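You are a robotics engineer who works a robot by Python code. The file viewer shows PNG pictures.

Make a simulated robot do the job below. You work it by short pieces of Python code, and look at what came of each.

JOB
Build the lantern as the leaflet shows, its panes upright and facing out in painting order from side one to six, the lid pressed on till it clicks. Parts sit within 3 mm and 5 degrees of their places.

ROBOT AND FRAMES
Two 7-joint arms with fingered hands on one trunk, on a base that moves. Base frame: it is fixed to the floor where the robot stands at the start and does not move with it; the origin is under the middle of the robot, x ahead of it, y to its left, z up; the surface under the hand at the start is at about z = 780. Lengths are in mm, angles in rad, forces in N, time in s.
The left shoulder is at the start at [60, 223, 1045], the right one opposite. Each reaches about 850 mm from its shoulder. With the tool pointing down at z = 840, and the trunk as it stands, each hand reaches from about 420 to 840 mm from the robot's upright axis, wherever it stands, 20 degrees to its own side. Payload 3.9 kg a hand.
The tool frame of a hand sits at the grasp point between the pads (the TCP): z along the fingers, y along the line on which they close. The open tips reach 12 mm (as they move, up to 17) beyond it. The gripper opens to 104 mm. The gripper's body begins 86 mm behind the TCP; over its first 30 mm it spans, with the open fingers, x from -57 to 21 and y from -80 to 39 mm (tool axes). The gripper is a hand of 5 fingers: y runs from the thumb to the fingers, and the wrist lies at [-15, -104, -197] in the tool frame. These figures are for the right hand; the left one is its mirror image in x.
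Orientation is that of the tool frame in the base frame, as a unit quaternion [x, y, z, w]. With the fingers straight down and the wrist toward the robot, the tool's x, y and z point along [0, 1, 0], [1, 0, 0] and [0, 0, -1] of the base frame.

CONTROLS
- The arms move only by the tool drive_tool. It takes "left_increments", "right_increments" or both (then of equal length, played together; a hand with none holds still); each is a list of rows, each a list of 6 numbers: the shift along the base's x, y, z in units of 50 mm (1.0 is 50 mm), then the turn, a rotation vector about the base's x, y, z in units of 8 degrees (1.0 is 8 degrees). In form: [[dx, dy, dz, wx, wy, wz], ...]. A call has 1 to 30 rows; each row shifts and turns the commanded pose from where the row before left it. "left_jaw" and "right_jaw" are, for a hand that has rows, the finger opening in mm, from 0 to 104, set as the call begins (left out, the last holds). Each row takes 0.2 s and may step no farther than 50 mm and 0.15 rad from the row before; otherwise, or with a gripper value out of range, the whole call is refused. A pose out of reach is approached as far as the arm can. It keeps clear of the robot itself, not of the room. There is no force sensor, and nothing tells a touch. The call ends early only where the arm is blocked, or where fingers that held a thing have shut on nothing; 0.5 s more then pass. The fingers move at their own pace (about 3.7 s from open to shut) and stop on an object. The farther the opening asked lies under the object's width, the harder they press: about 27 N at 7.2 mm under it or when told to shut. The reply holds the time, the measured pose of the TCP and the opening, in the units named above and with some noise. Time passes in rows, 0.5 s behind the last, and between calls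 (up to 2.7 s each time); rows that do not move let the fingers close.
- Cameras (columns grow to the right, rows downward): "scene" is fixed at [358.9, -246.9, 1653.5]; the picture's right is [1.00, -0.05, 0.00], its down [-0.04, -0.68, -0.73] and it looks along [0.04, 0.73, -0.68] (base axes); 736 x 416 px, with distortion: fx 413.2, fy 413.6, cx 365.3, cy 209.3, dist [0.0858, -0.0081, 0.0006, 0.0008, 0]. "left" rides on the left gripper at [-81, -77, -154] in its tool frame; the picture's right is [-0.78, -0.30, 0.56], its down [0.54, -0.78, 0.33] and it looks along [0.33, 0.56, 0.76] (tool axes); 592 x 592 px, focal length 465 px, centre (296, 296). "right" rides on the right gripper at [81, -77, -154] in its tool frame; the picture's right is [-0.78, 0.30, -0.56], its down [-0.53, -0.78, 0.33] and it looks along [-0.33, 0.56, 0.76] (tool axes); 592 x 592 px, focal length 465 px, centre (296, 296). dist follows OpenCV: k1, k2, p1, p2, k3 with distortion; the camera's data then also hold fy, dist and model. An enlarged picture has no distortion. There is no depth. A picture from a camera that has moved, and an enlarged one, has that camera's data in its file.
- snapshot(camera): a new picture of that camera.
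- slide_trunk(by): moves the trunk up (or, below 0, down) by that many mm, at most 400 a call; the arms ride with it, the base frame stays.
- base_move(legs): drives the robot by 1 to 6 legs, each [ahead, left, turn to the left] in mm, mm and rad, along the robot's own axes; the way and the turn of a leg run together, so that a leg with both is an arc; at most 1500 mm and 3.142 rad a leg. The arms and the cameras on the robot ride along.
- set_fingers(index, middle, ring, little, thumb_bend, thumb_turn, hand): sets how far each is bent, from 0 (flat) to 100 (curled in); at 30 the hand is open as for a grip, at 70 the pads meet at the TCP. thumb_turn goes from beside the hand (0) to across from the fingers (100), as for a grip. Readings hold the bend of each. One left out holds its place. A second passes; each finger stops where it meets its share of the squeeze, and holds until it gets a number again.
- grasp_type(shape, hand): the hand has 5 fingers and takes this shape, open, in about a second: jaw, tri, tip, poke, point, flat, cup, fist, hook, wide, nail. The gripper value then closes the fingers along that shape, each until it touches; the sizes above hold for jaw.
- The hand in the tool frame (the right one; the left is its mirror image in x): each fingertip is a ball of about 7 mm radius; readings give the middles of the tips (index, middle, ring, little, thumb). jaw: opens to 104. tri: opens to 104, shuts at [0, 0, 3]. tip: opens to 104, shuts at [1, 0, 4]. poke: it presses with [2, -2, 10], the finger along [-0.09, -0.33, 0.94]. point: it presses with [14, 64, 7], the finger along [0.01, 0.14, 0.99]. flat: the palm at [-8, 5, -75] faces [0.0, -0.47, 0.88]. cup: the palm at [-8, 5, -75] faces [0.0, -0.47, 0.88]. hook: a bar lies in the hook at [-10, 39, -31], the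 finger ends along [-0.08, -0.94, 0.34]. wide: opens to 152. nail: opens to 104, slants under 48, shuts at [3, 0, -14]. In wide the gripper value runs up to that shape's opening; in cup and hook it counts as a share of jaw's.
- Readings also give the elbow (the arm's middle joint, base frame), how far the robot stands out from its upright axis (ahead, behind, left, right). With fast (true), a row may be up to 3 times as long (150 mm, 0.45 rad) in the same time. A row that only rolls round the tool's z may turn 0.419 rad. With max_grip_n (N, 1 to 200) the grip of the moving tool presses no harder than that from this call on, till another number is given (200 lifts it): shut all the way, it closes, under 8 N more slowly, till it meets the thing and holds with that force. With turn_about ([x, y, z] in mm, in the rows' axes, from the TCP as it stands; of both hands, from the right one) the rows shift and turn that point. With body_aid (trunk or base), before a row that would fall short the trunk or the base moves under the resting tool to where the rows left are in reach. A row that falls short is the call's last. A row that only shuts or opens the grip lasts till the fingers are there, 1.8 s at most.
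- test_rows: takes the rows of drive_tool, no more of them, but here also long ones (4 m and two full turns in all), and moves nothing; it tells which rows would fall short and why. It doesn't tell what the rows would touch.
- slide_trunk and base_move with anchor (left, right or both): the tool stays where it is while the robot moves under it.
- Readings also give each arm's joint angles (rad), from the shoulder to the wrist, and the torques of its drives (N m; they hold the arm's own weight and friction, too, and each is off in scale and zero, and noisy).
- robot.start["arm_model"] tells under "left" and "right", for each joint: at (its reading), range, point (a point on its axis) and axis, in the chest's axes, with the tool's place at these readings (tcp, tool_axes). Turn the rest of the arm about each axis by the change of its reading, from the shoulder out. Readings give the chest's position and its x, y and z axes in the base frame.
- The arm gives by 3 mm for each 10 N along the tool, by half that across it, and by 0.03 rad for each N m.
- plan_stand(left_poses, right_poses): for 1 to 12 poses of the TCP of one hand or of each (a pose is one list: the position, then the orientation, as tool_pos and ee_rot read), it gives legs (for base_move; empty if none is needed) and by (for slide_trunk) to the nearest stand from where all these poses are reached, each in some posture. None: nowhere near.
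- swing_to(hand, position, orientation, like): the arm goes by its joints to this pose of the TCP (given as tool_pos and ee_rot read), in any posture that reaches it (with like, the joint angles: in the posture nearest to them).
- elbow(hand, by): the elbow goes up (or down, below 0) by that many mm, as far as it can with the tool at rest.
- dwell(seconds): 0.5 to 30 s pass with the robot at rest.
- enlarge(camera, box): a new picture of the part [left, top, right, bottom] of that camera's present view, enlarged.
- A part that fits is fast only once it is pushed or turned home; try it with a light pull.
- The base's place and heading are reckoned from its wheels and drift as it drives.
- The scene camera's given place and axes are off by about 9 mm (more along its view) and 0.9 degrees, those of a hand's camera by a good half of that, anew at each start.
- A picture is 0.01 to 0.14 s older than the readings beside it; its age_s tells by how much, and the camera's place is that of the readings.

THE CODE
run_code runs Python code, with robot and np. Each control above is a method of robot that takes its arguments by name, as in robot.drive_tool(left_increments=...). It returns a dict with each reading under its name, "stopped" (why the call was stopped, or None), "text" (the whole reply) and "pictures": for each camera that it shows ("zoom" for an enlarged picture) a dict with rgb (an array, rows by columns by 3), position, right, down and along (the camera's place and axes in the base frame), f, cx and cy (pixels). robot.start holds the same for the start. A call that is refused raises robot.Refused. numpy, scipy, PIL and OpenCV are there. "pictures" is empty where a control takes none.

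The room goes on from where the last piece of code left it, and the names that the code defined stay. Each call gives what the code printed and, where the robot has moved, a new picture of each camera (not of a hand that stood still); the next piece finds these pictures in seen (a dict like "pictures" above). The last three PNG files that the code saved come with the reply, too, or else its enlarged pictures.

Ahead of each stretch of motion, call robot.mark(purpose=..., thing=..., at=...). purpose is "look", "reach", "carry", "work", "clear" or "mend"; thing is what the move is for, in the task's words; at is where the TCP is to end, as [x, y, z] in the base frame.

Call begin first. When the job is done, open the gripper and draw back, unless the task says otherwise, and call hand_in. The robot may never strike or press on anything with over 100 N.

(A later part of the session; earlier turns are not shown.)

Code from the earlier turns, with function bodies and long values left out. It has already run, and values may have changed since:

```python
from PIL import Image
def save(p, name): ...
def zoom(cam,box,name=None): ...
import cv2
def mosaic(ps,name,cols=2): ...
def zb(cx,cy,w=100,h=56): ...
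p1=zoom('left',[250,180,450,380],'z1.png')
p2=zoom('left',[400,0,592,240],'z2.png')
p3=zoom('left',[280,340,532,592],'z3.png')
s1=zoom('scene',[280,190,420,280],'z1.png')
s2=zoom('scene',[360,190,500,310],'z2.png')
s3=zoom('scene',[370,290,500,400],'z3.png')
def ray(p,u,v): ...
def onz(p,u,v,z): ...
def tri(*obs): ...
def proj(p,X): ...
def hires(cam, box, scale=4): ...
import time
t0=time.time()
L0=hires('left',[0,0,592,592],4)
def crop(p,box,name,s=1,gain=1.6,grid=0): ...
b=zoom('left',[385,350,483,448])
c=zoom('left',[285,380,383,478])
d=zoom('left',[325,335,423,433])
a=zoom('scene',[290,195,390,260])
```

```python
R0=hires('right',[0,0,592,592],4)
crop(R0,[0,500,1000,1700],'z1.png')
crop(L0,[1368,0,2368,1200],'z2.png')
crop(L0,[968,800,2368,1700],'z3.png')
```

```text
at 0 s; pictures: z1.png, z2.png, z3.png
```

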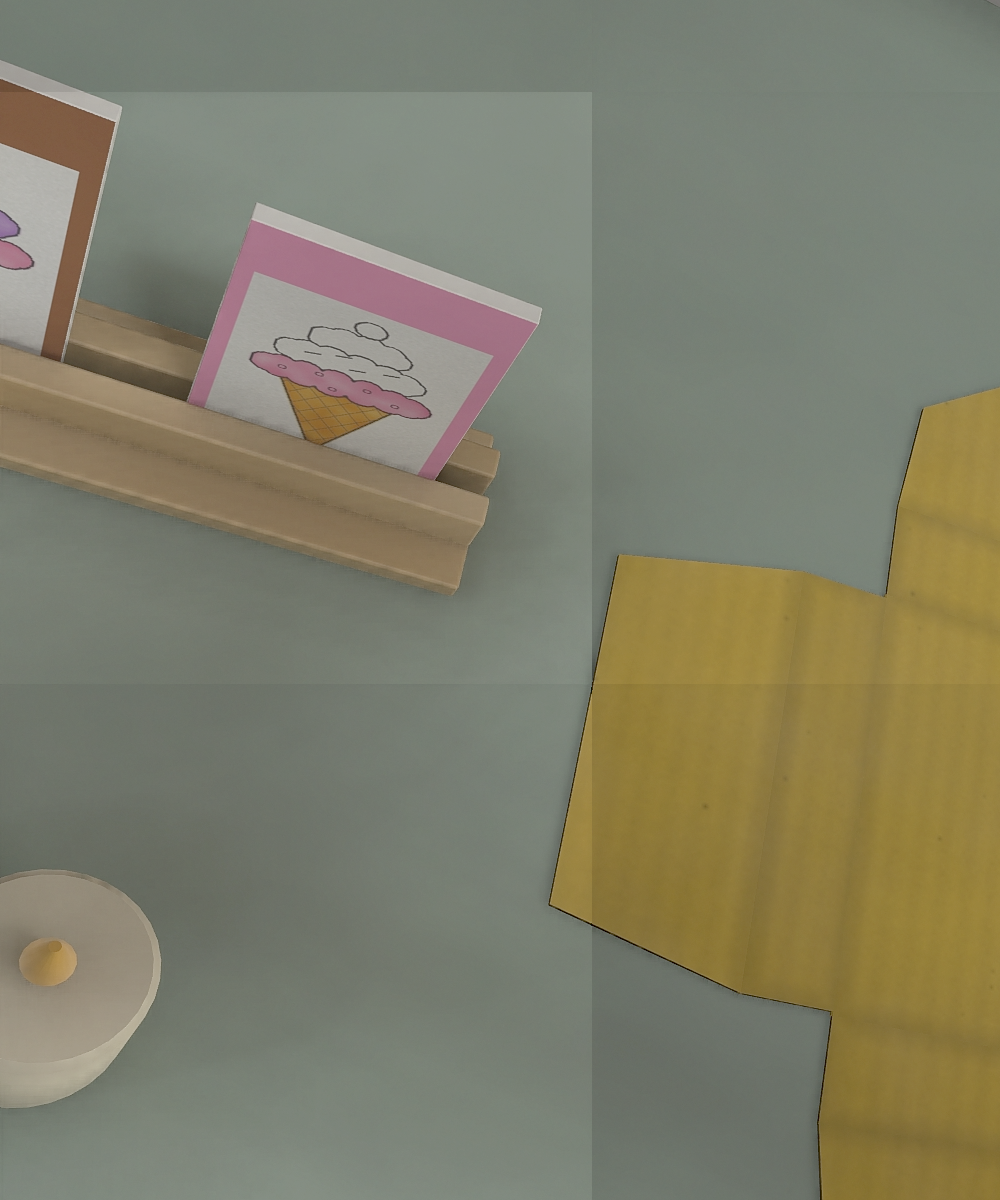

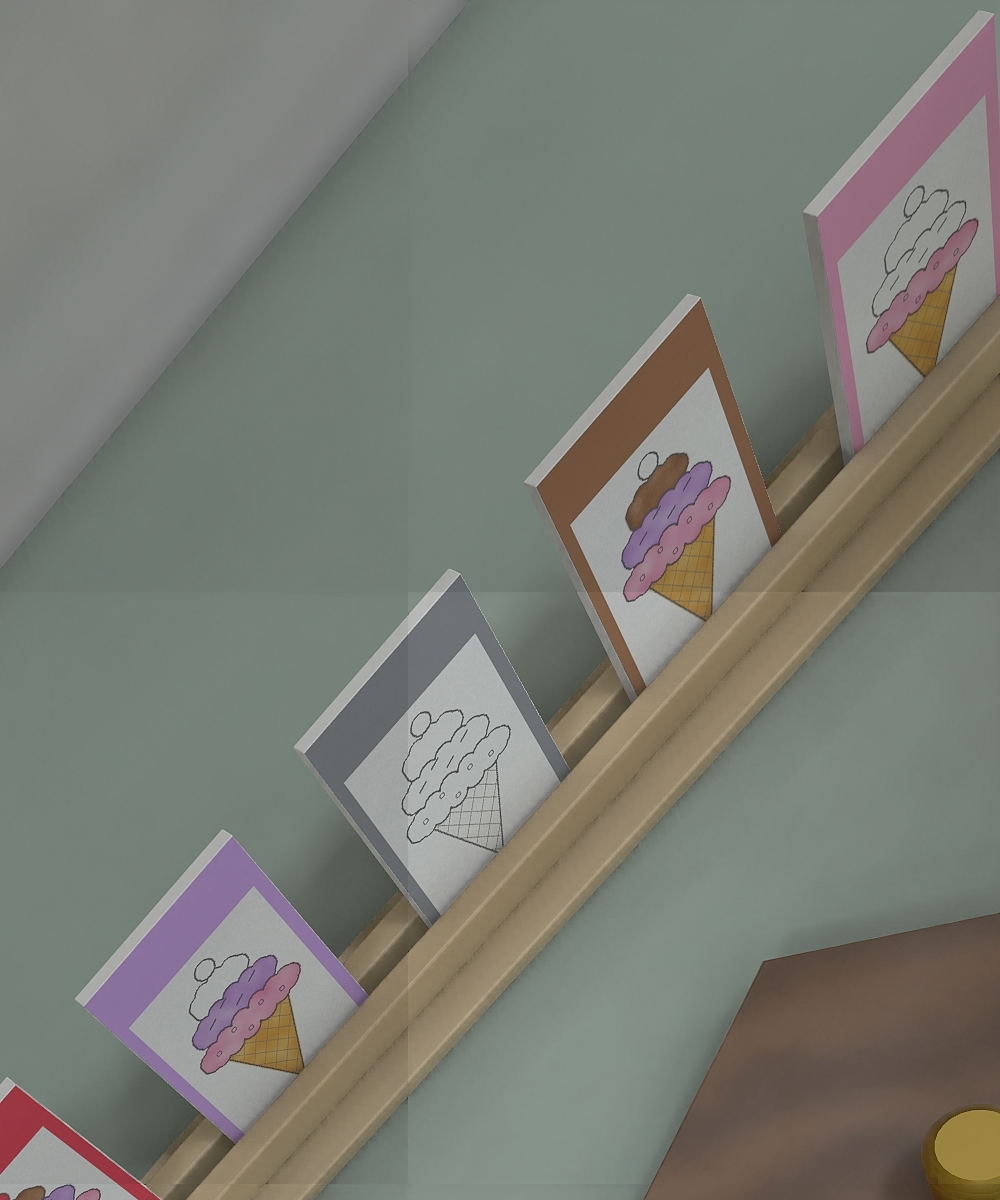

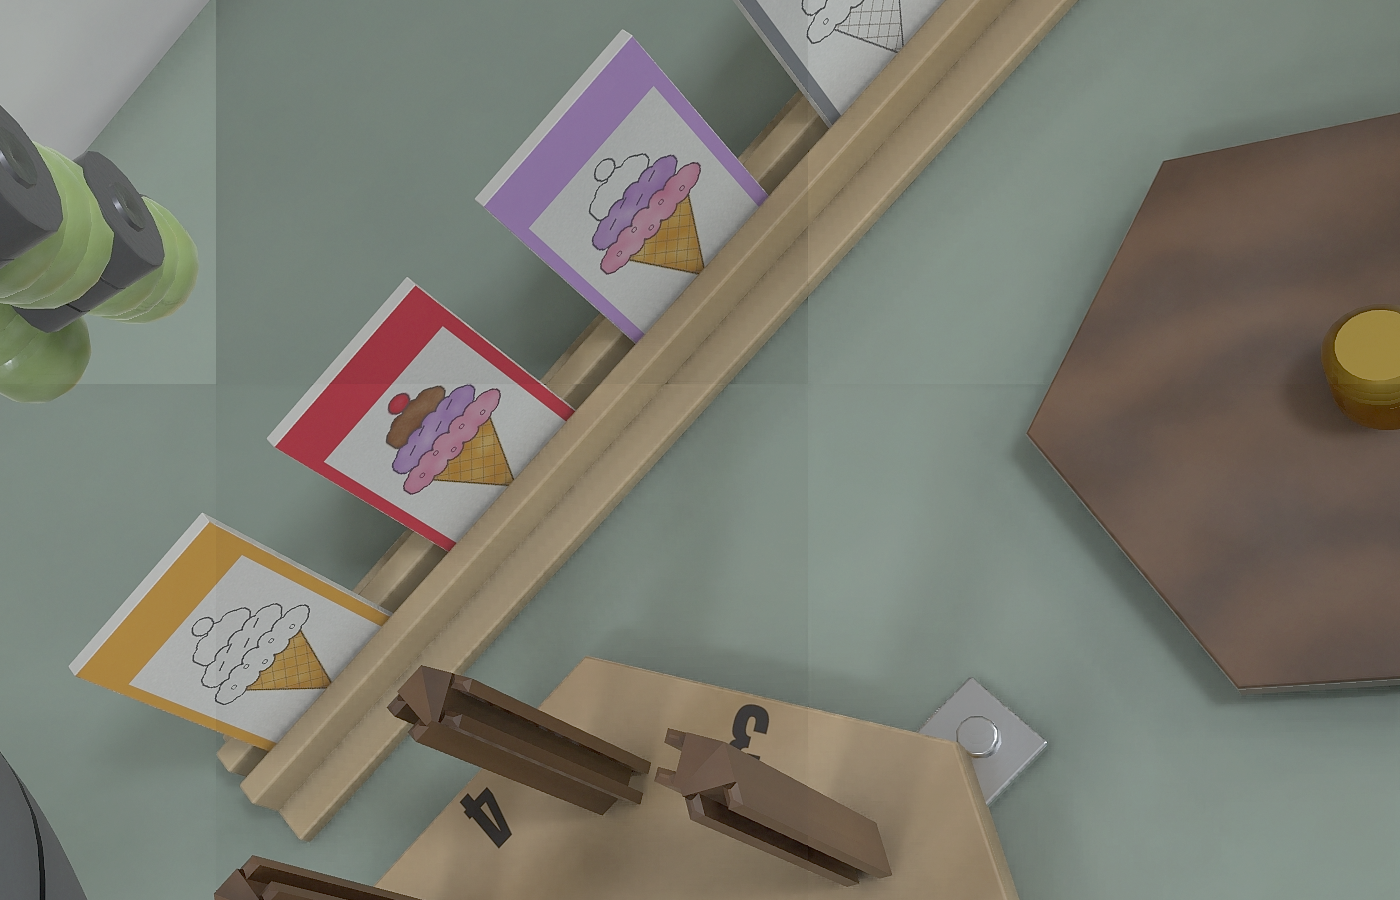

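```python
from scipy.optimize import least_squares
from scipy.spatial.transform import Rotation as Rot
S_a=a
def camR(p): 
    M=np.stack([p['right'],p['down'],p['along']],1);u,_,vt=np.linalg.svd(M);return u@vt
def corr(p,c):
    R=camR(p);q=dict(p);q['position']=np.array(p['position'])+R@c[:3]
    R2=R@Rot.from_rotvec(np.radians(c[3:6])).as_matrix()
    q['right'],q['down'],q['along']=R2.T;return q
def Rz(d): return Rot.from_euler('z',d,degrees=True).as_matrix()
def Ry(d): return Rot.from_euler('y',d,degrees=True).as_matrix()
def Rx(d): return Rot.from_euler('x',d,degrees=True).as_matrix()
def solve(P,free,fun,loss='linear',fs=1.0):
    sizes=[np.size(P[k]) for k in free]
    def un(x):
        Q=dict(P);i=0
        for k,n in zip(free,sizes):
            Q[k]=x[i:i+n].copy() if np.ndim(P[k]) else x[i];i+=n
        return Q
    x0=np.concatenate([np.atleast_1d(P[k]).astype(float) for k in free])
    s=least_squares(lambda x:fun(un(x)),x0,loss=loss,f_scale=fs,x_scale='jac')
    sd=np.sqrt(np.abs(np.diag(np.linalg.pinv(s.jac.T@s.jac))))
    return un(s.x),un(sd),s
P=dict(cl=np.zeros(6),cr=np.zeros(6),cs=np.zeros(6),lan=np.array([325,515,792,200.]),ao2=60.,ao1=58.,ai2=52.,ai1=50.,g=23.,Rb=100.,H=100.,W=55.,T=4.,zt=885.)
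names=['orange','red','purple','grey','brown','pink']
for n,xy in zip(names,[(459,572),(481,492),(505,415),(527,339),(550,263),(565,185)]): P[n]=np.array([*xy,196,0.])
def lanpt(P,k,a,t,z): 
    return P['lan'][:3]+Rz(P['lan'][3]+60*(k-1))@np.array([a,t,z])
def paneRT(P,n):
    # pane frame: x = out of the picture face, y = to the viewer's right, z up; origin top middle
    return Rz(P[n][2])@Ry(P[n][3]),np.array([P[n][0],P[n][1],P['zt']])
def panept(P,n,c,z=0):
    R,t=paneRT(P,n);return t+R@np.array([P['T']/2*(1 if c[0]=='F' else -1),P['W']/2*(1 if c[1]=='R' else -1),z])
OB=[];OL=[]
def addp(pic,cam,off,n,s=1,**kw):
    for c,uv in kw.items():
        uv=np.array(uv)/s+off
        if c.endswith('l'): OL.append((pic,cam,uv,lambda P,n=n,c=c:np.array([panept(P,n,c),panept(P,n,c,-70)])))
        else: OB.append((pic,cam,uv,lambda P,n=n,c=c:panept(P,n,c),n+c))
o=np.array([1368,0])
addp(L0,'cl',o,'pink',FL=(817,217),FR=(994,15),BL=(804,210),BR=(981,10),FLl=(853,455))
addp(L0,'cl',o,'brown',FL=(538,488),FR=(701,300),BL=(525,481),BR=(689,294),FLl=(638,695),FRl=(779,538))
addp(L0,'cl',o,'grey',FL=(305,755),FR=(461,574),BL=(294,747),BR=(450,568),FLl=(435,922),FRl=(569,769))
o=np.array([968,800])
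addp(L0,'cl',o,'purple',FL=(484,206),FR=(633,36),BL=(475,198),BR=(624,29),FLl=(637,343),FRl=(767,196))
addp(L0,'cl',o,'red',FL=(275,447),FR=(415,284),BL=(268,438),BR=(407,277),FLl=(449,550),FRl=(574,410))
addp(L0,'cl',o,'orange',FL=(75,676),FR=(210,521),BL=(69,667),BR=(203,513),FLl=(269,750),FRl=(389,615))
o=np.array([0,500])
addp(R0,'cr',o,'pink',FL=(252,220),FR=(538,324),BL=(257,203),BR=(542,309),FLl=(188,403),FRl=(435,480))
addp(R0,'cr',o,'brown',FR=(117,123),BR=(122,106),FRl=(61,360))
o=np.zeros(2)
addp(S_a,'cs',o,'orange',s=2,FL=(1297,115),BL=(1311,109),FR=(1394,275),BR=(1409,269),FRl=(1360,555))
addp(S_a,'cs',o,'red',s=2,FL=(1442,357),BL=(1457,351))
addp(s2,'cs',o,'red',FR=(277,163));addp(s2,'cs',o,'purple',FL=(293,187),FR=(325,240));addp(s2,'cs',o,'grey',FL=(342,267),FR=(376,325))
addp(s3,'cs',o,'brown',FL=(381,13),FR=(425,87));addp(s3,'cs',o,'pink',FL=(433,130),FR=(484,212))
def addl(pic,cam,off,s,lst):
    for k,an,tn,top,uv in lst:
        def f(P,k=k,an=an,tn=tn,top=top):
            a=P[an]*(np.cos(np.pi/6) if an=='Rb' else 1)
            t={'v':a*np.tan(np.pi/6),'+':P['g'],'-':-P['g']}[tn]
            return lanpt(P,k,a,t,P['H']*top)
        OB.append((pic,cam,np.array(uv)/s+off,f,f'{k}{an}{tn}{top}'))
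addl(L0,'cl',np.array([1150,1380]),1,[(1,'ao2','v',0,(789,559)),(2,'ao2','-',0,(773,500)),(1,'ao2','+',0,(751,598)),(2,'ao2','v',0,(693,242)),(2,'ao2','+',0,(710,295)),(2,'ai1','+',0,(666,306)),(2,'ai2','+',0,(677,303)),
 (3,'ao2','+',0,(468,183)),(3,'ao1','+',0,(465,194)),(3,'ai2','+',0,(461,213)),(3,'ai1','+',0,(458,223)),(4,'ai1','-',0,(421,234)),
 (4,'ao2','+',0,(277,330)),(4,'ao1','+',0,(283,338)),(4,'ai2','+',0,(295,353)),(4,'ai1','+',0,(302,361)),(5,'ai1','-',0,(290,401)),(5,'ao1','-',0,(263,407)),
 (5,'ai1','+',0,(327,590)),(6,'ai1','-',0,(352,627)),(6,'ai2','-',0,(350,637)),(6,'ao1','-',0,(345,659)),(6,'ao2','-',0,(342,670)),
 (1,'ai1','-',0,(573,698)),(1,'ai2','-',0,(580,707)),(1,'ao1','-',0,(597,728)),(1,'ao2','-',0,(605,738)),(6,'ao2','v',0,(567,777)),
 (3,'Rb','v',0,(405,77)),(2,'Rb','v',0,(779,162)),(1,'Rb','v',0,(927,605)),(6,'Rb','v',0,(606,912)),(1,'ao2','v',1,(646.7,543.7))])
addl(S_a,'cs',np.zeros(2),2,[(6,'Rb','v',0,(322,633)),(3,'Rb','v',0,(1200,742)),(3,'ao2','+',0,(1040,756)),(3,'ao2','v',0,(1078,724)),(3,'ai1','+',0,(1003,732)),(6,'ao2','-',0,(620,492)),(6,'ao1','-',0,(630,499)),(6,'ai2','-',0,(646,508)),(6,'ai1','-',0,(655,514)),(1,'ao2','-',0,(455,685)),(1,'ao1','-',0,(467,682))])
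def res0(P):
    r=[];cache={}
    def C(pic,cam):
        if id(pic) not in cache: cache[id(pic)]=corr(pic,P[cam])
        return cache[id(pic)]
    for pic,cam,uv,f,_ in OB: r+=list(proj(C(pic,cam),f(P))[0]-uv)
    for pic,cam,uv,f in OL:
        A,B=proj(C(pic,cam),f(P));d=(B-A)/np.linalg.norm(B-A);r.append(d[0]*(uv-A)[1]-d[1]*(uv-A)[0])
    r+=list(P['cl']/[3,3,3,.3,.3,.3])+list(P['cr']/[3,3,3,.3,.3,.3])+list(P['cs']/[6,6,10,.55,.55,.55])
    r.append((P['lan'][2]-792)/6)
    return np.array(r)
P,SD,s=solve(P,list(P),res0,'soft_l1',1.5)
for k in P: print(k,np.round(P[k],2),np.round(SD[k],2))
r=res0(P);print(np.sqrt(np.mean(r**2)),[(OB[i][4],r[2*i:2*i+2]) for i in range(len(OB)) if np.hypot(*r[2*i:2*i+2])>2])
```

```text
cl [ 1.03 -2.26  9.71  0.28 -0.23  0.01] [2.54 2.69 3.45 0.15 0.14 0.18]
cr [-0.13  1.37 -3.6   0.03  0.14 -0.35] [2.65 2.51 3.02 0.25 0.16 0.26]
cs [ -4.07  -5.33 -14.44  -0.67  -0.17  -0.17] [4.22 3.6  8.04 0.15 0.22 0.21]
lan [324.47 508.76 791.58 198.14] [3.24 3.62 4.85 0.24]
ao2 61.22 0.65
ao1 58.44 0.63
ai2 53.23 0.58
ai1 50.63 0.55
g 23.12 0.25
Rb 97.51 1.04
H 101.69 1.45
W 53.46 0.57
T 3.66 0.11
zt 883.11 4.09
orange [455.72 562.18 198.14  -2.57] [3.6  4.11 0.37 0.33]
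red [480.31 487.3  198.51  -1.94] [3.59 3.5  0.39 0.92]
purple [504.93 412.32 197.78  -1.84] [3.62 2.99 0.4  0.97]
grey [529.38 337.45 198.23  -3.19] [3.69 2.64 0.4  0.55]
brown [553.98 262.42 198.46  -2.32] [3.8  2.51 0.39 0.37]
pink [569.58 184.59 198.09   3.03] [3.89 2.6  0.3  0.27]
1.0301306259569325 [('brownFR', array([ 0.25, -2.42])), ('6ao2v0', array([ 2.1 , -0.96])), ('3Rbv0', array([-2.47, -1.72])), ('2Rbv0', array([-5.71, -0.16])), ('1Rbv0', array([-6.5 ,  1.24])), ('6Rbv0', array([-4.25,  1.42]))]
at 0 s; pictures: none, as the robot has not moved
```

```python
AM=robot.start['arm_model'];ST=robot.start
def chest(st): return np.array(st['chest position']),np.array(st['chest axes']).T
def fk(hand,q,ch,full=False):
    m=AM[hand];R=np.eye(3);t=np.zeros(3);pts=[];axs=[]
    for i in range(7):
        p=np.array(m['point'][i]);ax=np.array(m['axis'][i]);ax=ax/np.linalg.norm(ax)
        pts.append(R@p+t);axs.append(R@ax)
        th=q[i]-m['at'][i];K=np.array([[0,-ax[2],ax[1]],[ax[2],0,-ax[0]],[-ax[1],ax[0],0]])
        Ri=np.eye(3)+np.sin(th)*K+(1-np.cos(th))*K@K
        t=R@(p-Ri@p)+t;R=R@Ri
    c,C=ch
    X=c+C@(R@np.array(m['tcp'])+t);Rt=C@R@np.array(m['tool_axes']).T
    if full: return X,Rt,c+np.array(pts)@C.T,np.array(axs)@C.T
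    return X,Rt
RD=np.array([[0,1,0],[1,0,0],[0,0,-1.]]).T
def Rtool(yaw): return Rz(yaw)@RD
def ik(hand,X,R,ch,q0,w=0.0):
    lo,hi=np.array(AM[hand]['range']).T;mid=(lo+hi)/2;half=(hi-lo)/2
    def f(q):
        x,r=fk(hand,q,ch)
        return np.r_[(x-X),200*Rot.from_matrix(r@R.T).as_rotvec(),w*((q-mid)/half)**4,0.02*(q-q0)]
    s=least_squares(f,np.clip(q0,lo+1e-3,hi-1e-3),bounds=(lo,hi),max_nfev=60)
    return s.x,np.linalg.norm(s.fun[:6]),np.min(np.minimum(s.x-lo,hi-s.x))
ch0=chest(ST);q0=np.array(ST['left_joint angles'])
print(fk('left',q0,ch0,True))
for X in ([324,509,990],[324,509,880],[505,412,880]):
    print(X)
    for sg in (1,-1):
        q=q0.copy()
        for yaw in range(18,18+sg*211,sg*30):
            q,e,m=ik('left',np.array(X),Rtool(yaw),ch0,q,0.5)
            print(yaw,q,round(e,1),round(m,2),fk('left',q,ch0,True)[2][3].round())
```

```text
(array([ 294.52,  434.96, 1106.05]), array([[-0.,  1., -0.],
       [ 1.,  0.,  0.],
       [ 0., -0., -1.]]), array([[  59.04,  153.49, 1045.56],
       [  59.08,  222.99, 1045.59],
       [  58.68,  321.18, 1040.31],
       [  66.69,  551.19, 1045.98],
       [ 108.8 ,  531.21, 1133.1 ],
       [ 190.3 ,  449.73, 1303.45],
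       [ 223.3 ,  449.76, 1259.48]]), array([[-0.  , -1.  , -0.  ],
       [ 1.  ,  0.  , -0.07],
       [ 0.  , -1.  ,  0.05],
       [ 0.9 , -0.02, -0.44],
       [-0.4 ,  0.4 , -0.83],
       [-0.35, -0.9 , -0.26],
       [-0.6 , -0.  ,  0.8 ]]))
[324, 509, 990]
18 [-0.59  1.25  1.51  2.12  1.4  -1.74  0.46] 0.0 0.27 [  1. 540. 984.]
48 [-0.67  1.35  1.51  2.21  1.19 -1.93  1.03] 0.0 0.08 [  21.  547. 1010.]
78 [-1.15  1.41  1.85  2.21  1.16 -2.01  1.56] 24.7 0.0 [  25.  549. 1043.]
108 [-1.15  1.39  1.77  2.17  1.19 -2.01  2.  ] 75.6 0.0 [  19.  549. 1040.]
138 [-1.15  1.41  1.7   2.07  1.37 -2.01  2.55] 115.1 0.0 [  26.  550. 1040.]
168 [-1.15  1.45  1.67  1.89  1.62 -2.01  3.  ] 132.9 0.0 [  40.  551. 1043.]
198 [-1.15  1.47  1.62  1.59  1.78 -2.01  3.  ] 167.6 0.0 [  47.  551. 1044.]
228 [-0.24  2.56 -0.55  1.31  2.86 -1.86  3.  ] 70.5 0.0 [ 183.  411. 1285.]
18 [-0.59  1.25  1.51  2.12  1.4  -1.74  0.46] 0.0 0.27 [  1. 540. 984.]
-12 [-0.55  1.25  1.47  1.94  1.67 -1.68 -0.11] 0.0 0.32 [  4. 540. 980.]
-42 [-0.54  1.33  1.39  1.73  1.94 -1.76 -0.63] 0.0 0.25 [ 23. 546. 999.]
-72 [-0.49  1.47  1.23  1.53  2.13 -1.93 -1.11] 0.0 0.08 [  55.  551. 1029.]
-102 [-1.15  1.55  1.76  1.49  2.23 -2.01 -1.55] 23.8 0.0 [  71.  551. 1052.]
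-132 [-1.15  1.55  1.7   1.62  2.18 -2.01 -1.94] 71.9 0.0 [  72.  551. 1051.]
-162 [ 2.82  1.22 -2.57  1.56  2.15 -2.01 -2.52] 73.1 0.0 [ 133.  527. 1146.]
-192 [ 2.79  1.16 -2.57  1.67  1.94 -2.01 -3.  ] 84.5 0.0 [ 144.  519. 1160.]
[324, 509, 880]
18 [-0.47  0.99  1.15  2.23  1.16 -1.57  0.37] 0.0 0.28 [-32. 508. 910.]
48 [-0.63  1.14  1.14  2.33  0.94 -1.71  1.06] 0.0 0.19 [-21. 529. 957.]
78 [-0.7   1.36  1.08  2.29  0.94 -1.96  1.7 ] 0.0 0.04 [  27.  547. 1006.]
108 [-1.15  1.49  1.43  2.16  1.12 -2.01  2.24] 25.7 0.0 [  52.  551. 1041.]
138 [-1.15  1.55  1.37  2.    1.35 -2.01  2.73] 55.6 0.0 [  73.  551. 1045.]
168 [-0.25  2.35 -0.15  1.72  2.22 -1.57  2.97] 0.0 0.03 [ 172.  458. 1246.]
198 [-0.4   2.57 -0.42  1.55  2.77 -1.48  3.  ] 0.3 0.0 [ 220.  408. 1263.]
228 [-0.34  2.42 -0.51  1.42  2.86 -1.58  3.  ] 71.5 0.0 [ 192.  447. 1245.]
18 [-0.47  0.99  1.15  2.23  1.16 -1.57  0.37] 0.0 0.28 [-32. 508. 910.]
-12 [-0.51  1.02  1.2   2.04  1.51 -1.5  -0.22] 0.0 0.47 [-33. 513. 922.]
-42 [-0.53  1.14  1.15  1.82  1.82 -1.58 -0.77] 0.0 0.43 [-11. 529. 949.]
-72 [-0.54  1.32  1.03  1.63  2.04 -1.73 -1.27] 0.0 0.28 [ 24. 545. 989.]
-102 [-0.44  1.5   0.78  1.49  2.15 -1.9  -1.75] 0.0 0.11 [  66.  551. 1031.]
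-132 [-0.16  1.87  0.1   1.46  2.33 -1.84 -2.36] 0.0 0.17 [ 110.  536. 1131.]
-162 [-0.26  2.04  0.09  1.55  2.23 -1.84 -2.82] 0.0 0.17 [ 140.  515. 1172.]
-192 [-0.35  1.89  0.39  1.76  1.86 -2.01 -3.  ] 11.9 0.0 [ 130.  532. 1131.]
[505, 412, 880]
18 [-0.33  1.95  0.39  1.96  1.24 -0.94  1.1 ] 0.0 0.55 [ 137.  525. 1149.]
48 [-0.49  2.11  0.51  1.96  1.21 -1.24  1.71] 0.0 0.45 [ 182.  499. 1175.]
78 [-0.64  2.27  0.62  1.81  1.39 -1.49  2.14] 0.0 0.29 [ 230.  466. 1186.]
108 [-0.75  2.41  0.66  1.58  1.66 -1.68  2.47] 0.0 0.16 [ 269.  434. 1184.]
138 [-0.84  2.5   0.64  1.3   1.94 -1.8   2.76] 0.0 0.06 [ 297.  409. 1175.]
168 [-0.9   2.57  0.54  1.02  2.28 -1.88  3.  ] 5.6 0.0 [ 314.  393. 1163.]
198 [-0.92  2.57  0.22  0.81  2.78 -1.89  3.  ] 54.7 0.0 [ 315.  398. 1155.]
228 [-1.07  2.57  0.22  0.55  2.86 -2.01  3.  ] 125.1 0.0 [ 328.  398. 1117.]
18 [-0.33  1.95  0.39  1.96  1.24 -0.94  1.1 ] 0.0 0.55 [ 137.  525. 1149.]
-12 [-0.28  1.86  0.36  1.84  1.66 -0.76  0.22] 0.0 0.68 [ 120.  535. 1126.]
-42 [-0.52  1.87  0.57  1.61  2.2  -0.89 -0.7 ] 0.0 0.64 [ 140.  533. 1116.]
-72 [-0.79  1.99  0.78  1.34  2.49 -1.22 -1.35] 0.0 0.37 [ 187.  517. 1117.]
-102 [-0.94  2.17  0.85  1.07  2.58 -1.58 -1.86] 0.0 0.21 [ 242.  485. 1120.]
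-132 [-1.02  2.35  0.82  0.88  2.54 -1.85 -2.33] 0.0 0.13 [ 288.  446. 1121.]
-162 [-1.03  2.46  0.78  0.87  2.36 -1.98 -2.79] 0.0 0.03 [ 310.  418. 1127.]
-192 [-1.04  2.38  1.02  1.16  1.97 -2.01 -3.  ] 16.5 0.0 [ 297.  436. 1122.]
at 0 s; pictures: none, as the robot has not moved
```

```python
def sidept(P,k,z):
    p=lanpt(P,k,(P['ao1']+P['ai2'])/2,0,0);p[2]=z;return p
yaws={1:18,2:78,3:138,4:-162,5:-102,6:-42}
order=['grey','orange','pink','purple','brown','red']
def margins(ch,verbose=False):
    out=[]
    qh,_,_=ik('left',np.array([400,450,1000]),Rtool(18),ch,q0,1)
    for k in range(1,7):
        n=order[k-1];pk=np.array([*P[n][:2],875])
        q,e,m=ik('left',pk,Rtool(18),ch,qh,1);ms=[m if e<1 else -e]
        for f in np.linspace(0,1,6):
            q,e,m=ik('left',(1-f)*(pk+[0,0,120])+f*sidept(P,k,995),Rtool(18+f*(yaws[k]-18)),ch,q,1)
        ms.append(m if e<1 else -e)
        if verbose: print(k,q,fk('left',q,ch,True)[2][3].round())
        q,e,m=ik('left',sidept(P,k,880),Rtool(yaws[k]),ch,q,1);ms.append(m if e<1 else -e)
        if verbose: print(k,q,fk('left',q,ch,True)[2][3].round())
        out.append(np.round(ms,2).tolist())
    return out
for dz in (100,150,200):
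    print(dz,'tilt10',margins((ch0[0]+[0,0,dz],ch0[1])))
    print(dz,'tilt0',margins((ch0[0]+[-60,0,dz],np.eye(3))))
margins((ch0[0]+[0,0,170],ch0[1]),True)
Sc=corr(ST['pictures']['scene'],P['cs']);Lc=corr(ST['pictures']['left'],P['cl']);Rc=corr(ST['pictures']['right'],P['cr'])
print('leaflet lower left',tri((Sc,408,130),(Lc,38,228)))
for uv in [(388,110),(640,416),(515,261)]: print(onz(Sc,*uv,1100))
print('table corner',onz(Sc,299,231,780),onz(Sc,437,195,780))
print('candle tip',tri((corr(R0,P['cr']),56,1446),(corr(s3,P['cs']),217,255)),'top',tri((corr(R0,P['cr']),45,1466),(corr(s3,P['cs']),216,269)))
r=robot.test_rows(left_increments=[[1.6,1.8,-2.2,0,0,-22.5]]);print(r['text'])
poses=[[*sidept(P,k,z),*Rot.from_matrix(Rtool(yaws[k])).as_quat()] for k in range(1,7) for z in (995,880)]
print(robot.plan_stand(left_poses=[[float(x) for x in p] for p in poses])['text'])
```

```text
100 tilt10 [[0.35, 0.15, 0.16], [0.79, -3.95, 0.1], [0.02, 0.2, 0.06], [0.52, 0.08, 0.07], [0.18, 0.2, 0.4], [0.65, 0.54, 0.55]]
100 tilt0 [[0.71, 0.25, 0.27], [0.99, 0.05, 0.28], [0.56, 0.04, 0.12], [0.74, 0.0, 0.05], [0.74, 0.06, 0.25], [0.86, 0.69, 0.66]]
150 tilt10 [[0.61, 0.14, 0.22], [0.84, 0.04, 0.16], [0.64, 0.0, 0.02], [0.62, 0.0, 0.15], [0.1, 0.27, 0.32], [0.7, 0.53, 0.6]]
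150 tilt0 [[0.74, 0.24, 0.33], [1.04, 0.15, 0.35], [0.62, 0.09, 0.1], [0.82, 0.0, 0.02], [0.75, 0.15, 0.3], [0.92, 0.7, 0.53]]
200 tilt10 [[0.68, 0.15, 0.31], [0.91, 0.09, 0.25], [0.54, 0.04, 0.01], [0.7, 0.06, 0.11], [0.58, 0.36, 0.05], [0.77, 0.54, 0.48]]
200 tilt0 [[0.91, 0.26, 0.41], [1.09, 0.25, 0.42], [0.73, 0.12, 0.11], [0.9, 0.05, -2.81], [0.84, 0.23, 0.33], [1.0, 0.68, 0.34]]
1 [ 1.41  2.26 -1.51  2.37  1.17 -0.72  0.66] [-122.  489. 1280.]
1 [ 0.97  2.02 -1.65  2.26  0.2  -0.44  1.59] [ -30.  527. 1301.]
2 [-0.63  1.42  0.76  2.44  0.89 -1.93  2.  ] [  44.  549. 1181.]
2 [-0.55  1.72  0.08  2.32  0.7  -1.49  2.44] [ 108.  547. 1241.]
3 [ 2.2   1.25 -2.2   1.85  1.54 -1.98  2.95] [ 172.  528. 1258.]
3 [ 1.66  1.22 -1.91  1.76  1.36 -1.81  2.99] [ 190.  524. 1198.]
4 [ 2.05  1.23 -2.08  1.27  1.95 -2.   -2.8 ] [ 184.  525. 1244.]
4 [ 1.6   1.17 -1.83  1.16  1.86 -1.81 -2.87] [ 201.  518. 1189.]
5 [ 1.51  1.53 -1.4   1.22  2.15 -1.82 -2.04] [  92.  550. 1211.]
5 [ 0.89  1.42 -1.03  1.11  2.14 -1.62 -2.21] [ 110.  544. 1173.]
6 [ 1.82  2.04 -1.68  1.76  2.11 -1.22 -1.13] [ -70.  525. 1204.]
6 [ 1.71  1.94 -1.99  1.66  2.26 -0.87 -1.41] [ -41.  536. 1211.]
leaflet lower left (array([ 495.54,  581.31, 1122.81]), [1.7, 1.7])
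[ 460.45  716.76 1100.  ]
[ 710.94  -52.98 1100.  ]
[ 636.45  198.21 1100.  ]
table corner [199.28 592.44 780.  ] [632.18 731.18 780.  ]
candle tip (array([437.73, 163.52, 840.44]), [0.5, 0.5]) top (array([437.89, 163.88, 823.39]), [0.3, 0.3])
left hand would fall short: row 1 (row 1: joint 6, 7 at its end (1 is at the shoulder); short by 20.0 mm and 0.384 rad; another posture of the arm reaches the last pose; with body_aid the robot looks for a place from which the rows are in reach)
left fingertips at the last pose, as now bent (base frame): [[317.0, 532.0, 992.0], [316.0, 515.0, 991.0], [315.0, 498.0, 995.0], [318.0, 483.0, 1014.0], [434.0, 526.0, 993.0]]
legs: [[-75.0, 75.0, 0.0], [0.0, 0.0, -0.262]]
by: 0.0
at 0 s; pictures: scene
```

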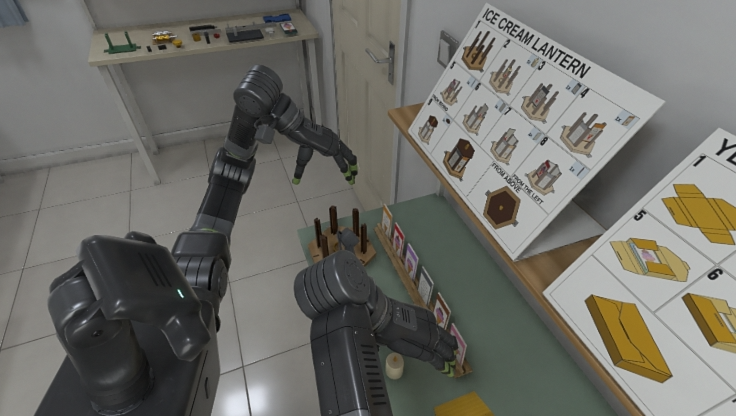

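```python
crop(L0,[0,0,1100,1100],'z1.png')
crop(R0,[1468,0,2368,1000],'z2.png')
S_b=zoom('scene',[370,90,530,280]);crop(S_b,[0,0,736,416],'z3.png',s=2)
```

```text
at 0 s; pictures: z1.png, z2.png, z3.png
```

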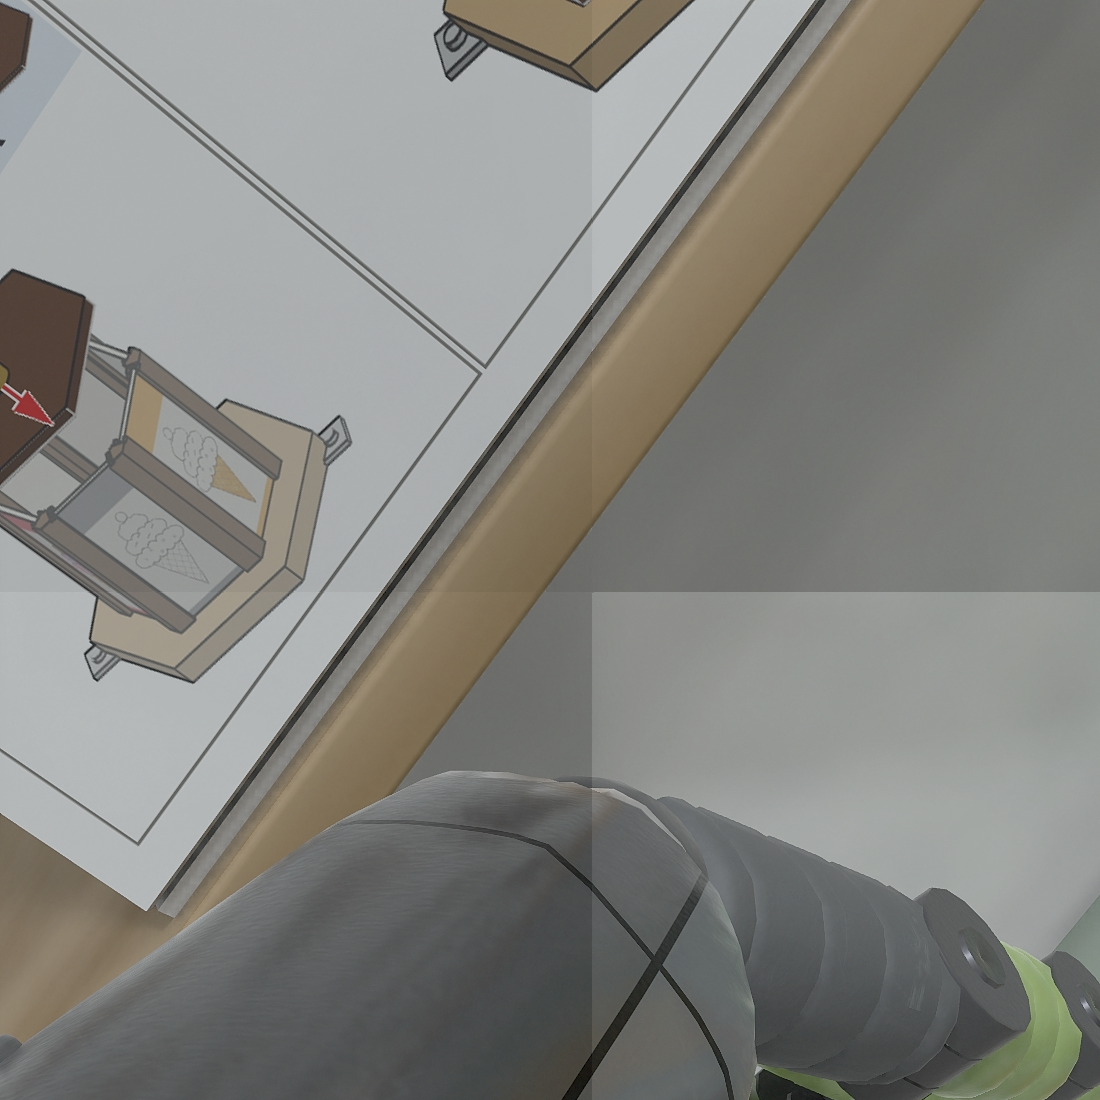

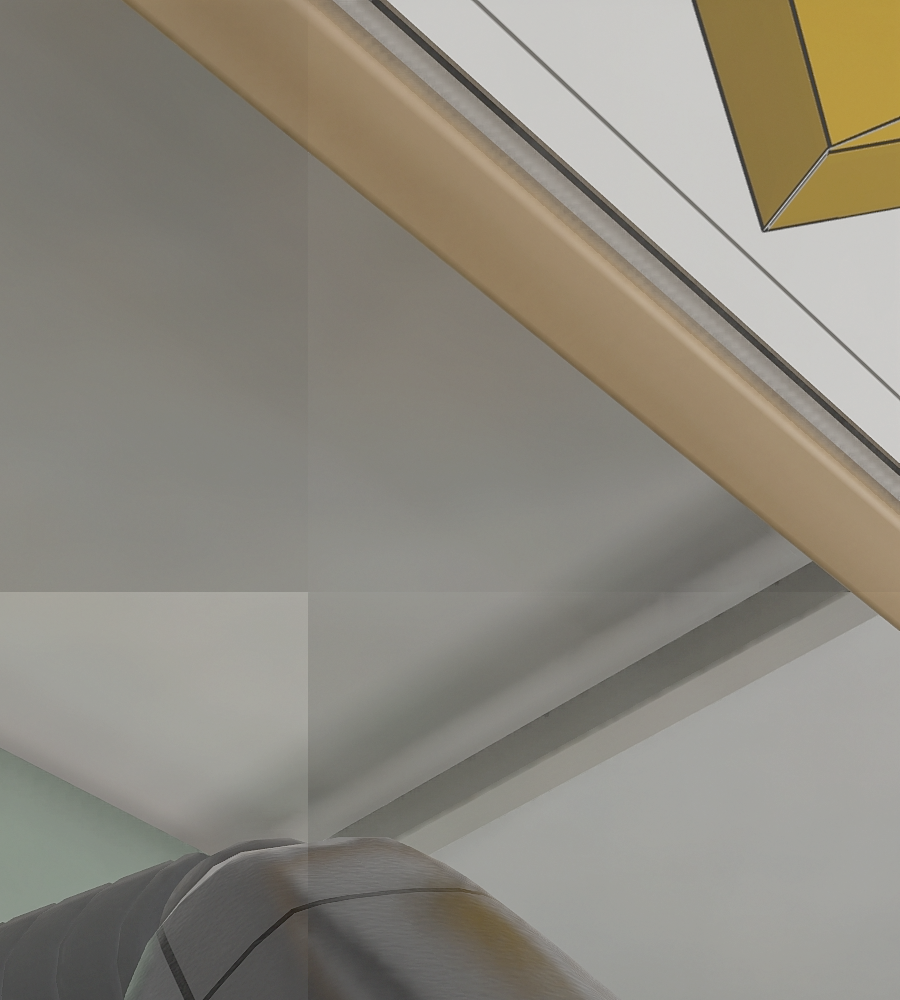

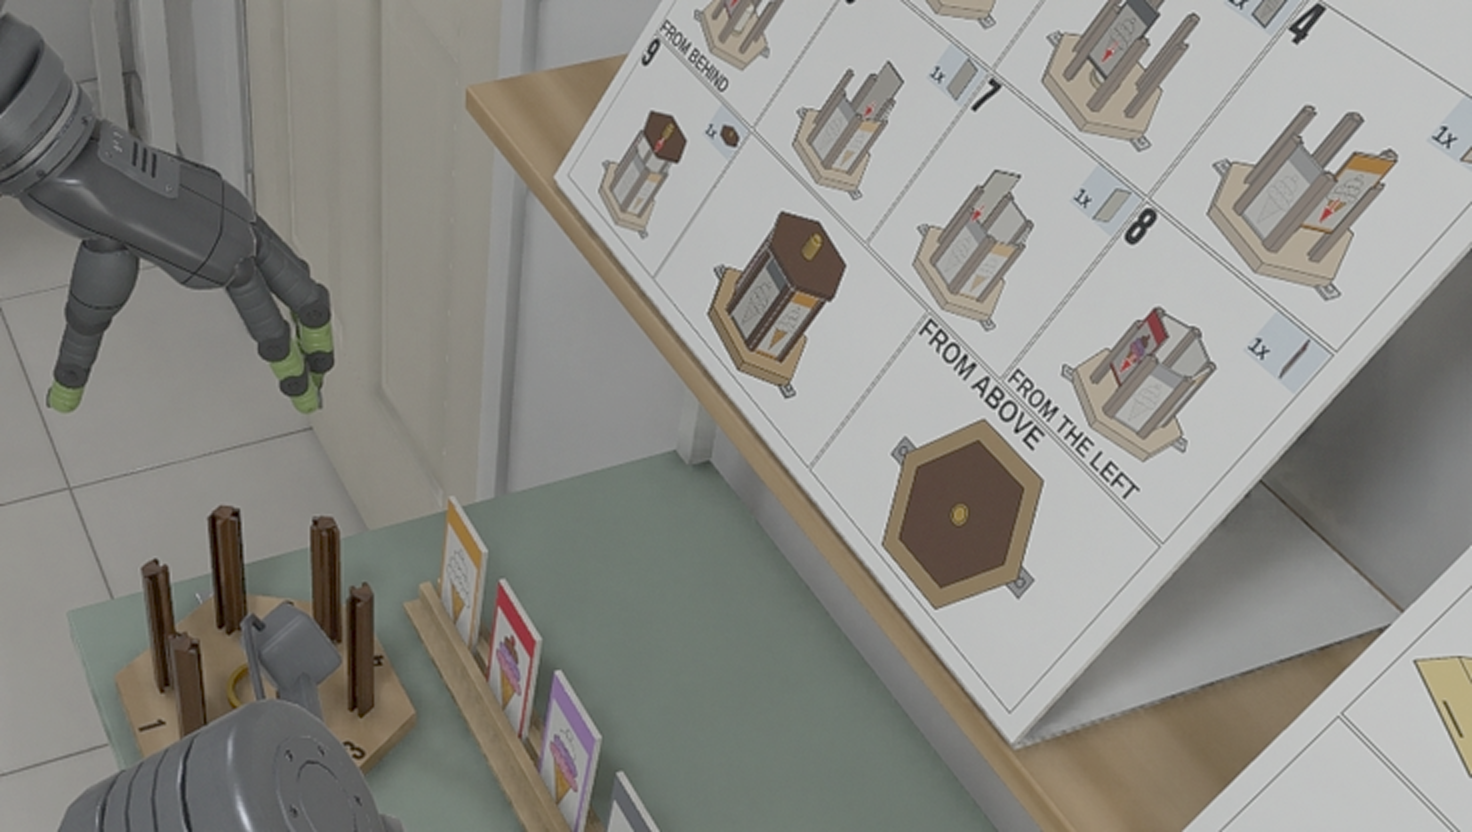

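```python
TH=18.2
def uvz(X): return Rz(-TH)@np.array(X,float)
def xyz(u,v,z): return Rz(TH)@np.array([u,v,z],float)
L0c=corr(L0,P['cl']);R0c=corr(R0,P['cr']);Sbc=corr(S_b,P['cs'])
for a_,b_ in [((149,910),(555,178)),((139,843),(568,177)),((484,370),(655,275))]:
    X,e=tri((L0c,*a_),(Sbc,b_[0]/2,b_[1]/2));print(uvz(X),e)
def line_uz(obs):
    A=[];b=[]
    for p,u,v in obs:
        o,d=ray(p,u,v);o=uvz(o);d=uvz(d);n=np.array([d[2],-d[0]]);n/=np.linalg.norm(n);A.append(n);b.append(n@o[[0,2]])
    x=np.linalg.lstsq(np.array(A),np.array(b),rcond=None)[0];return x,np.array(A)@x-b
print('lower edge',line_uz([(L0c,982,0),(L0c,398,788),(R0c,1468+123,0),(R0c,1468+848,591),(Sbc,468/2,112/2),(Sbc,1050/2,830/2)]))
print('shelf corner',uvz(onz(Sbc,466/2,88/2,1120)))
print('leaflet right low',uvz(onz(Sbc,1008/2,738/2,1124)))
print('lantern',uvz(P['lan'][:3]),[uvz(sidept(P,k,890)) for k in range(1,7)])
print([ (n,uvz([*P[n][:2],883])) for n in names])
print('table corner',uvz([199,592,780]),uvz([632,731,780]),'candle',uvz([438,164,823]))
print('lid',[uvz(onz(L0c,968+u,800+v,796)) for u,v in [(1163,161),(1028,433),(1239,688)]],uvz(onz(L0c,968+1378,800+345,830)))
```

```text
[ 651.75  396.49 1122.49] [0.4, 0.4]
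[ 654.42  386.98 1128.75] [0.0, 0.0]
[ 655.17  288.48 1129.45] [1.3, 1.3]
lower edge (array([ 651.51, 1100.26]), array([ 0.7 ,  0.16, -0.19, -0.64, -1.13,  1.09]))
shelf corner [ 645.8   504.63 1120.  ]
leaflet right low [ 647.76  -20.1  1124.  ]
lantern [467.14 381.96 791.58] [array([411.3 , 382.02, 890.  ]), array([439.17, 333.64, 890.  ]), array([495.01, 333.58, 890.  ]), array([522.97, 381.9 , 890.  ]), array([495.11, 430.29, 890.  ]), array([439.27, 430.35, 890.  ])]
[('orange', array([608.5 , 391.72, 883.  ])), ('red', array([608.49, 312.9 , 883.  ])), ('purple', array([608.46, 233.98, 883.  ])), ('grey', array([608.29, 155.22, 883.  ])), ('brown', array([608.23,  76.27, 883.  ])), ('pink', array([598.74,  -2.55, 883.  ]))]
table corner [373.95 500.23 780.  ] [828.7  497.03 780.  ] candle [467.31  18.99 823.  ]
lid [array([525.62, 146.18, 796.  ]), array([503.6, 217.5, 796. ]), array([430.79, 234.73, 796.  ])] [449.96 165.57 830.  ]
at 0 s; pictures: none, as the robot has not moved
```

```python
H0=zoom('scene',[260,100,380,195]);crop(H0,[0,0,736,416],'z1.png',s=2,gain=2.2)
H1=zoom('scene',[210,55,330,160]);crop(H1,[0,0,736,416],'z2.png',s=2,gain=2.2)
crop(R0,[800,780,2368,2368],'z3.png',s=0.7,gain=2.2)
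def pose(st,h='left'): return np.array(st[h+'_tool_pos'],float),Rot.from_quat(st[h+'_ee_rot']).as_matrix()
X,R=pose(ST)
print(2*proj(corr(H0,P['cs']),X+np.array(ST['left_fingertips'])@R.T))
print(2*proj(corr(H1,P['cs']),X+np.array([[15,-104,-197],[-81,-77,-154]])@R.T))
```

```text
[[ 996.52  704.21]
 [1001.2   659.97]
 [1004.25  606.3 ]
 [ 989.16  509.75]
 [ 517.33  700.92]]
[[637.67 276.88]
 [736.51 670.25]]
at 0 s; pictures: z1.png, z2.png, z3.png
```

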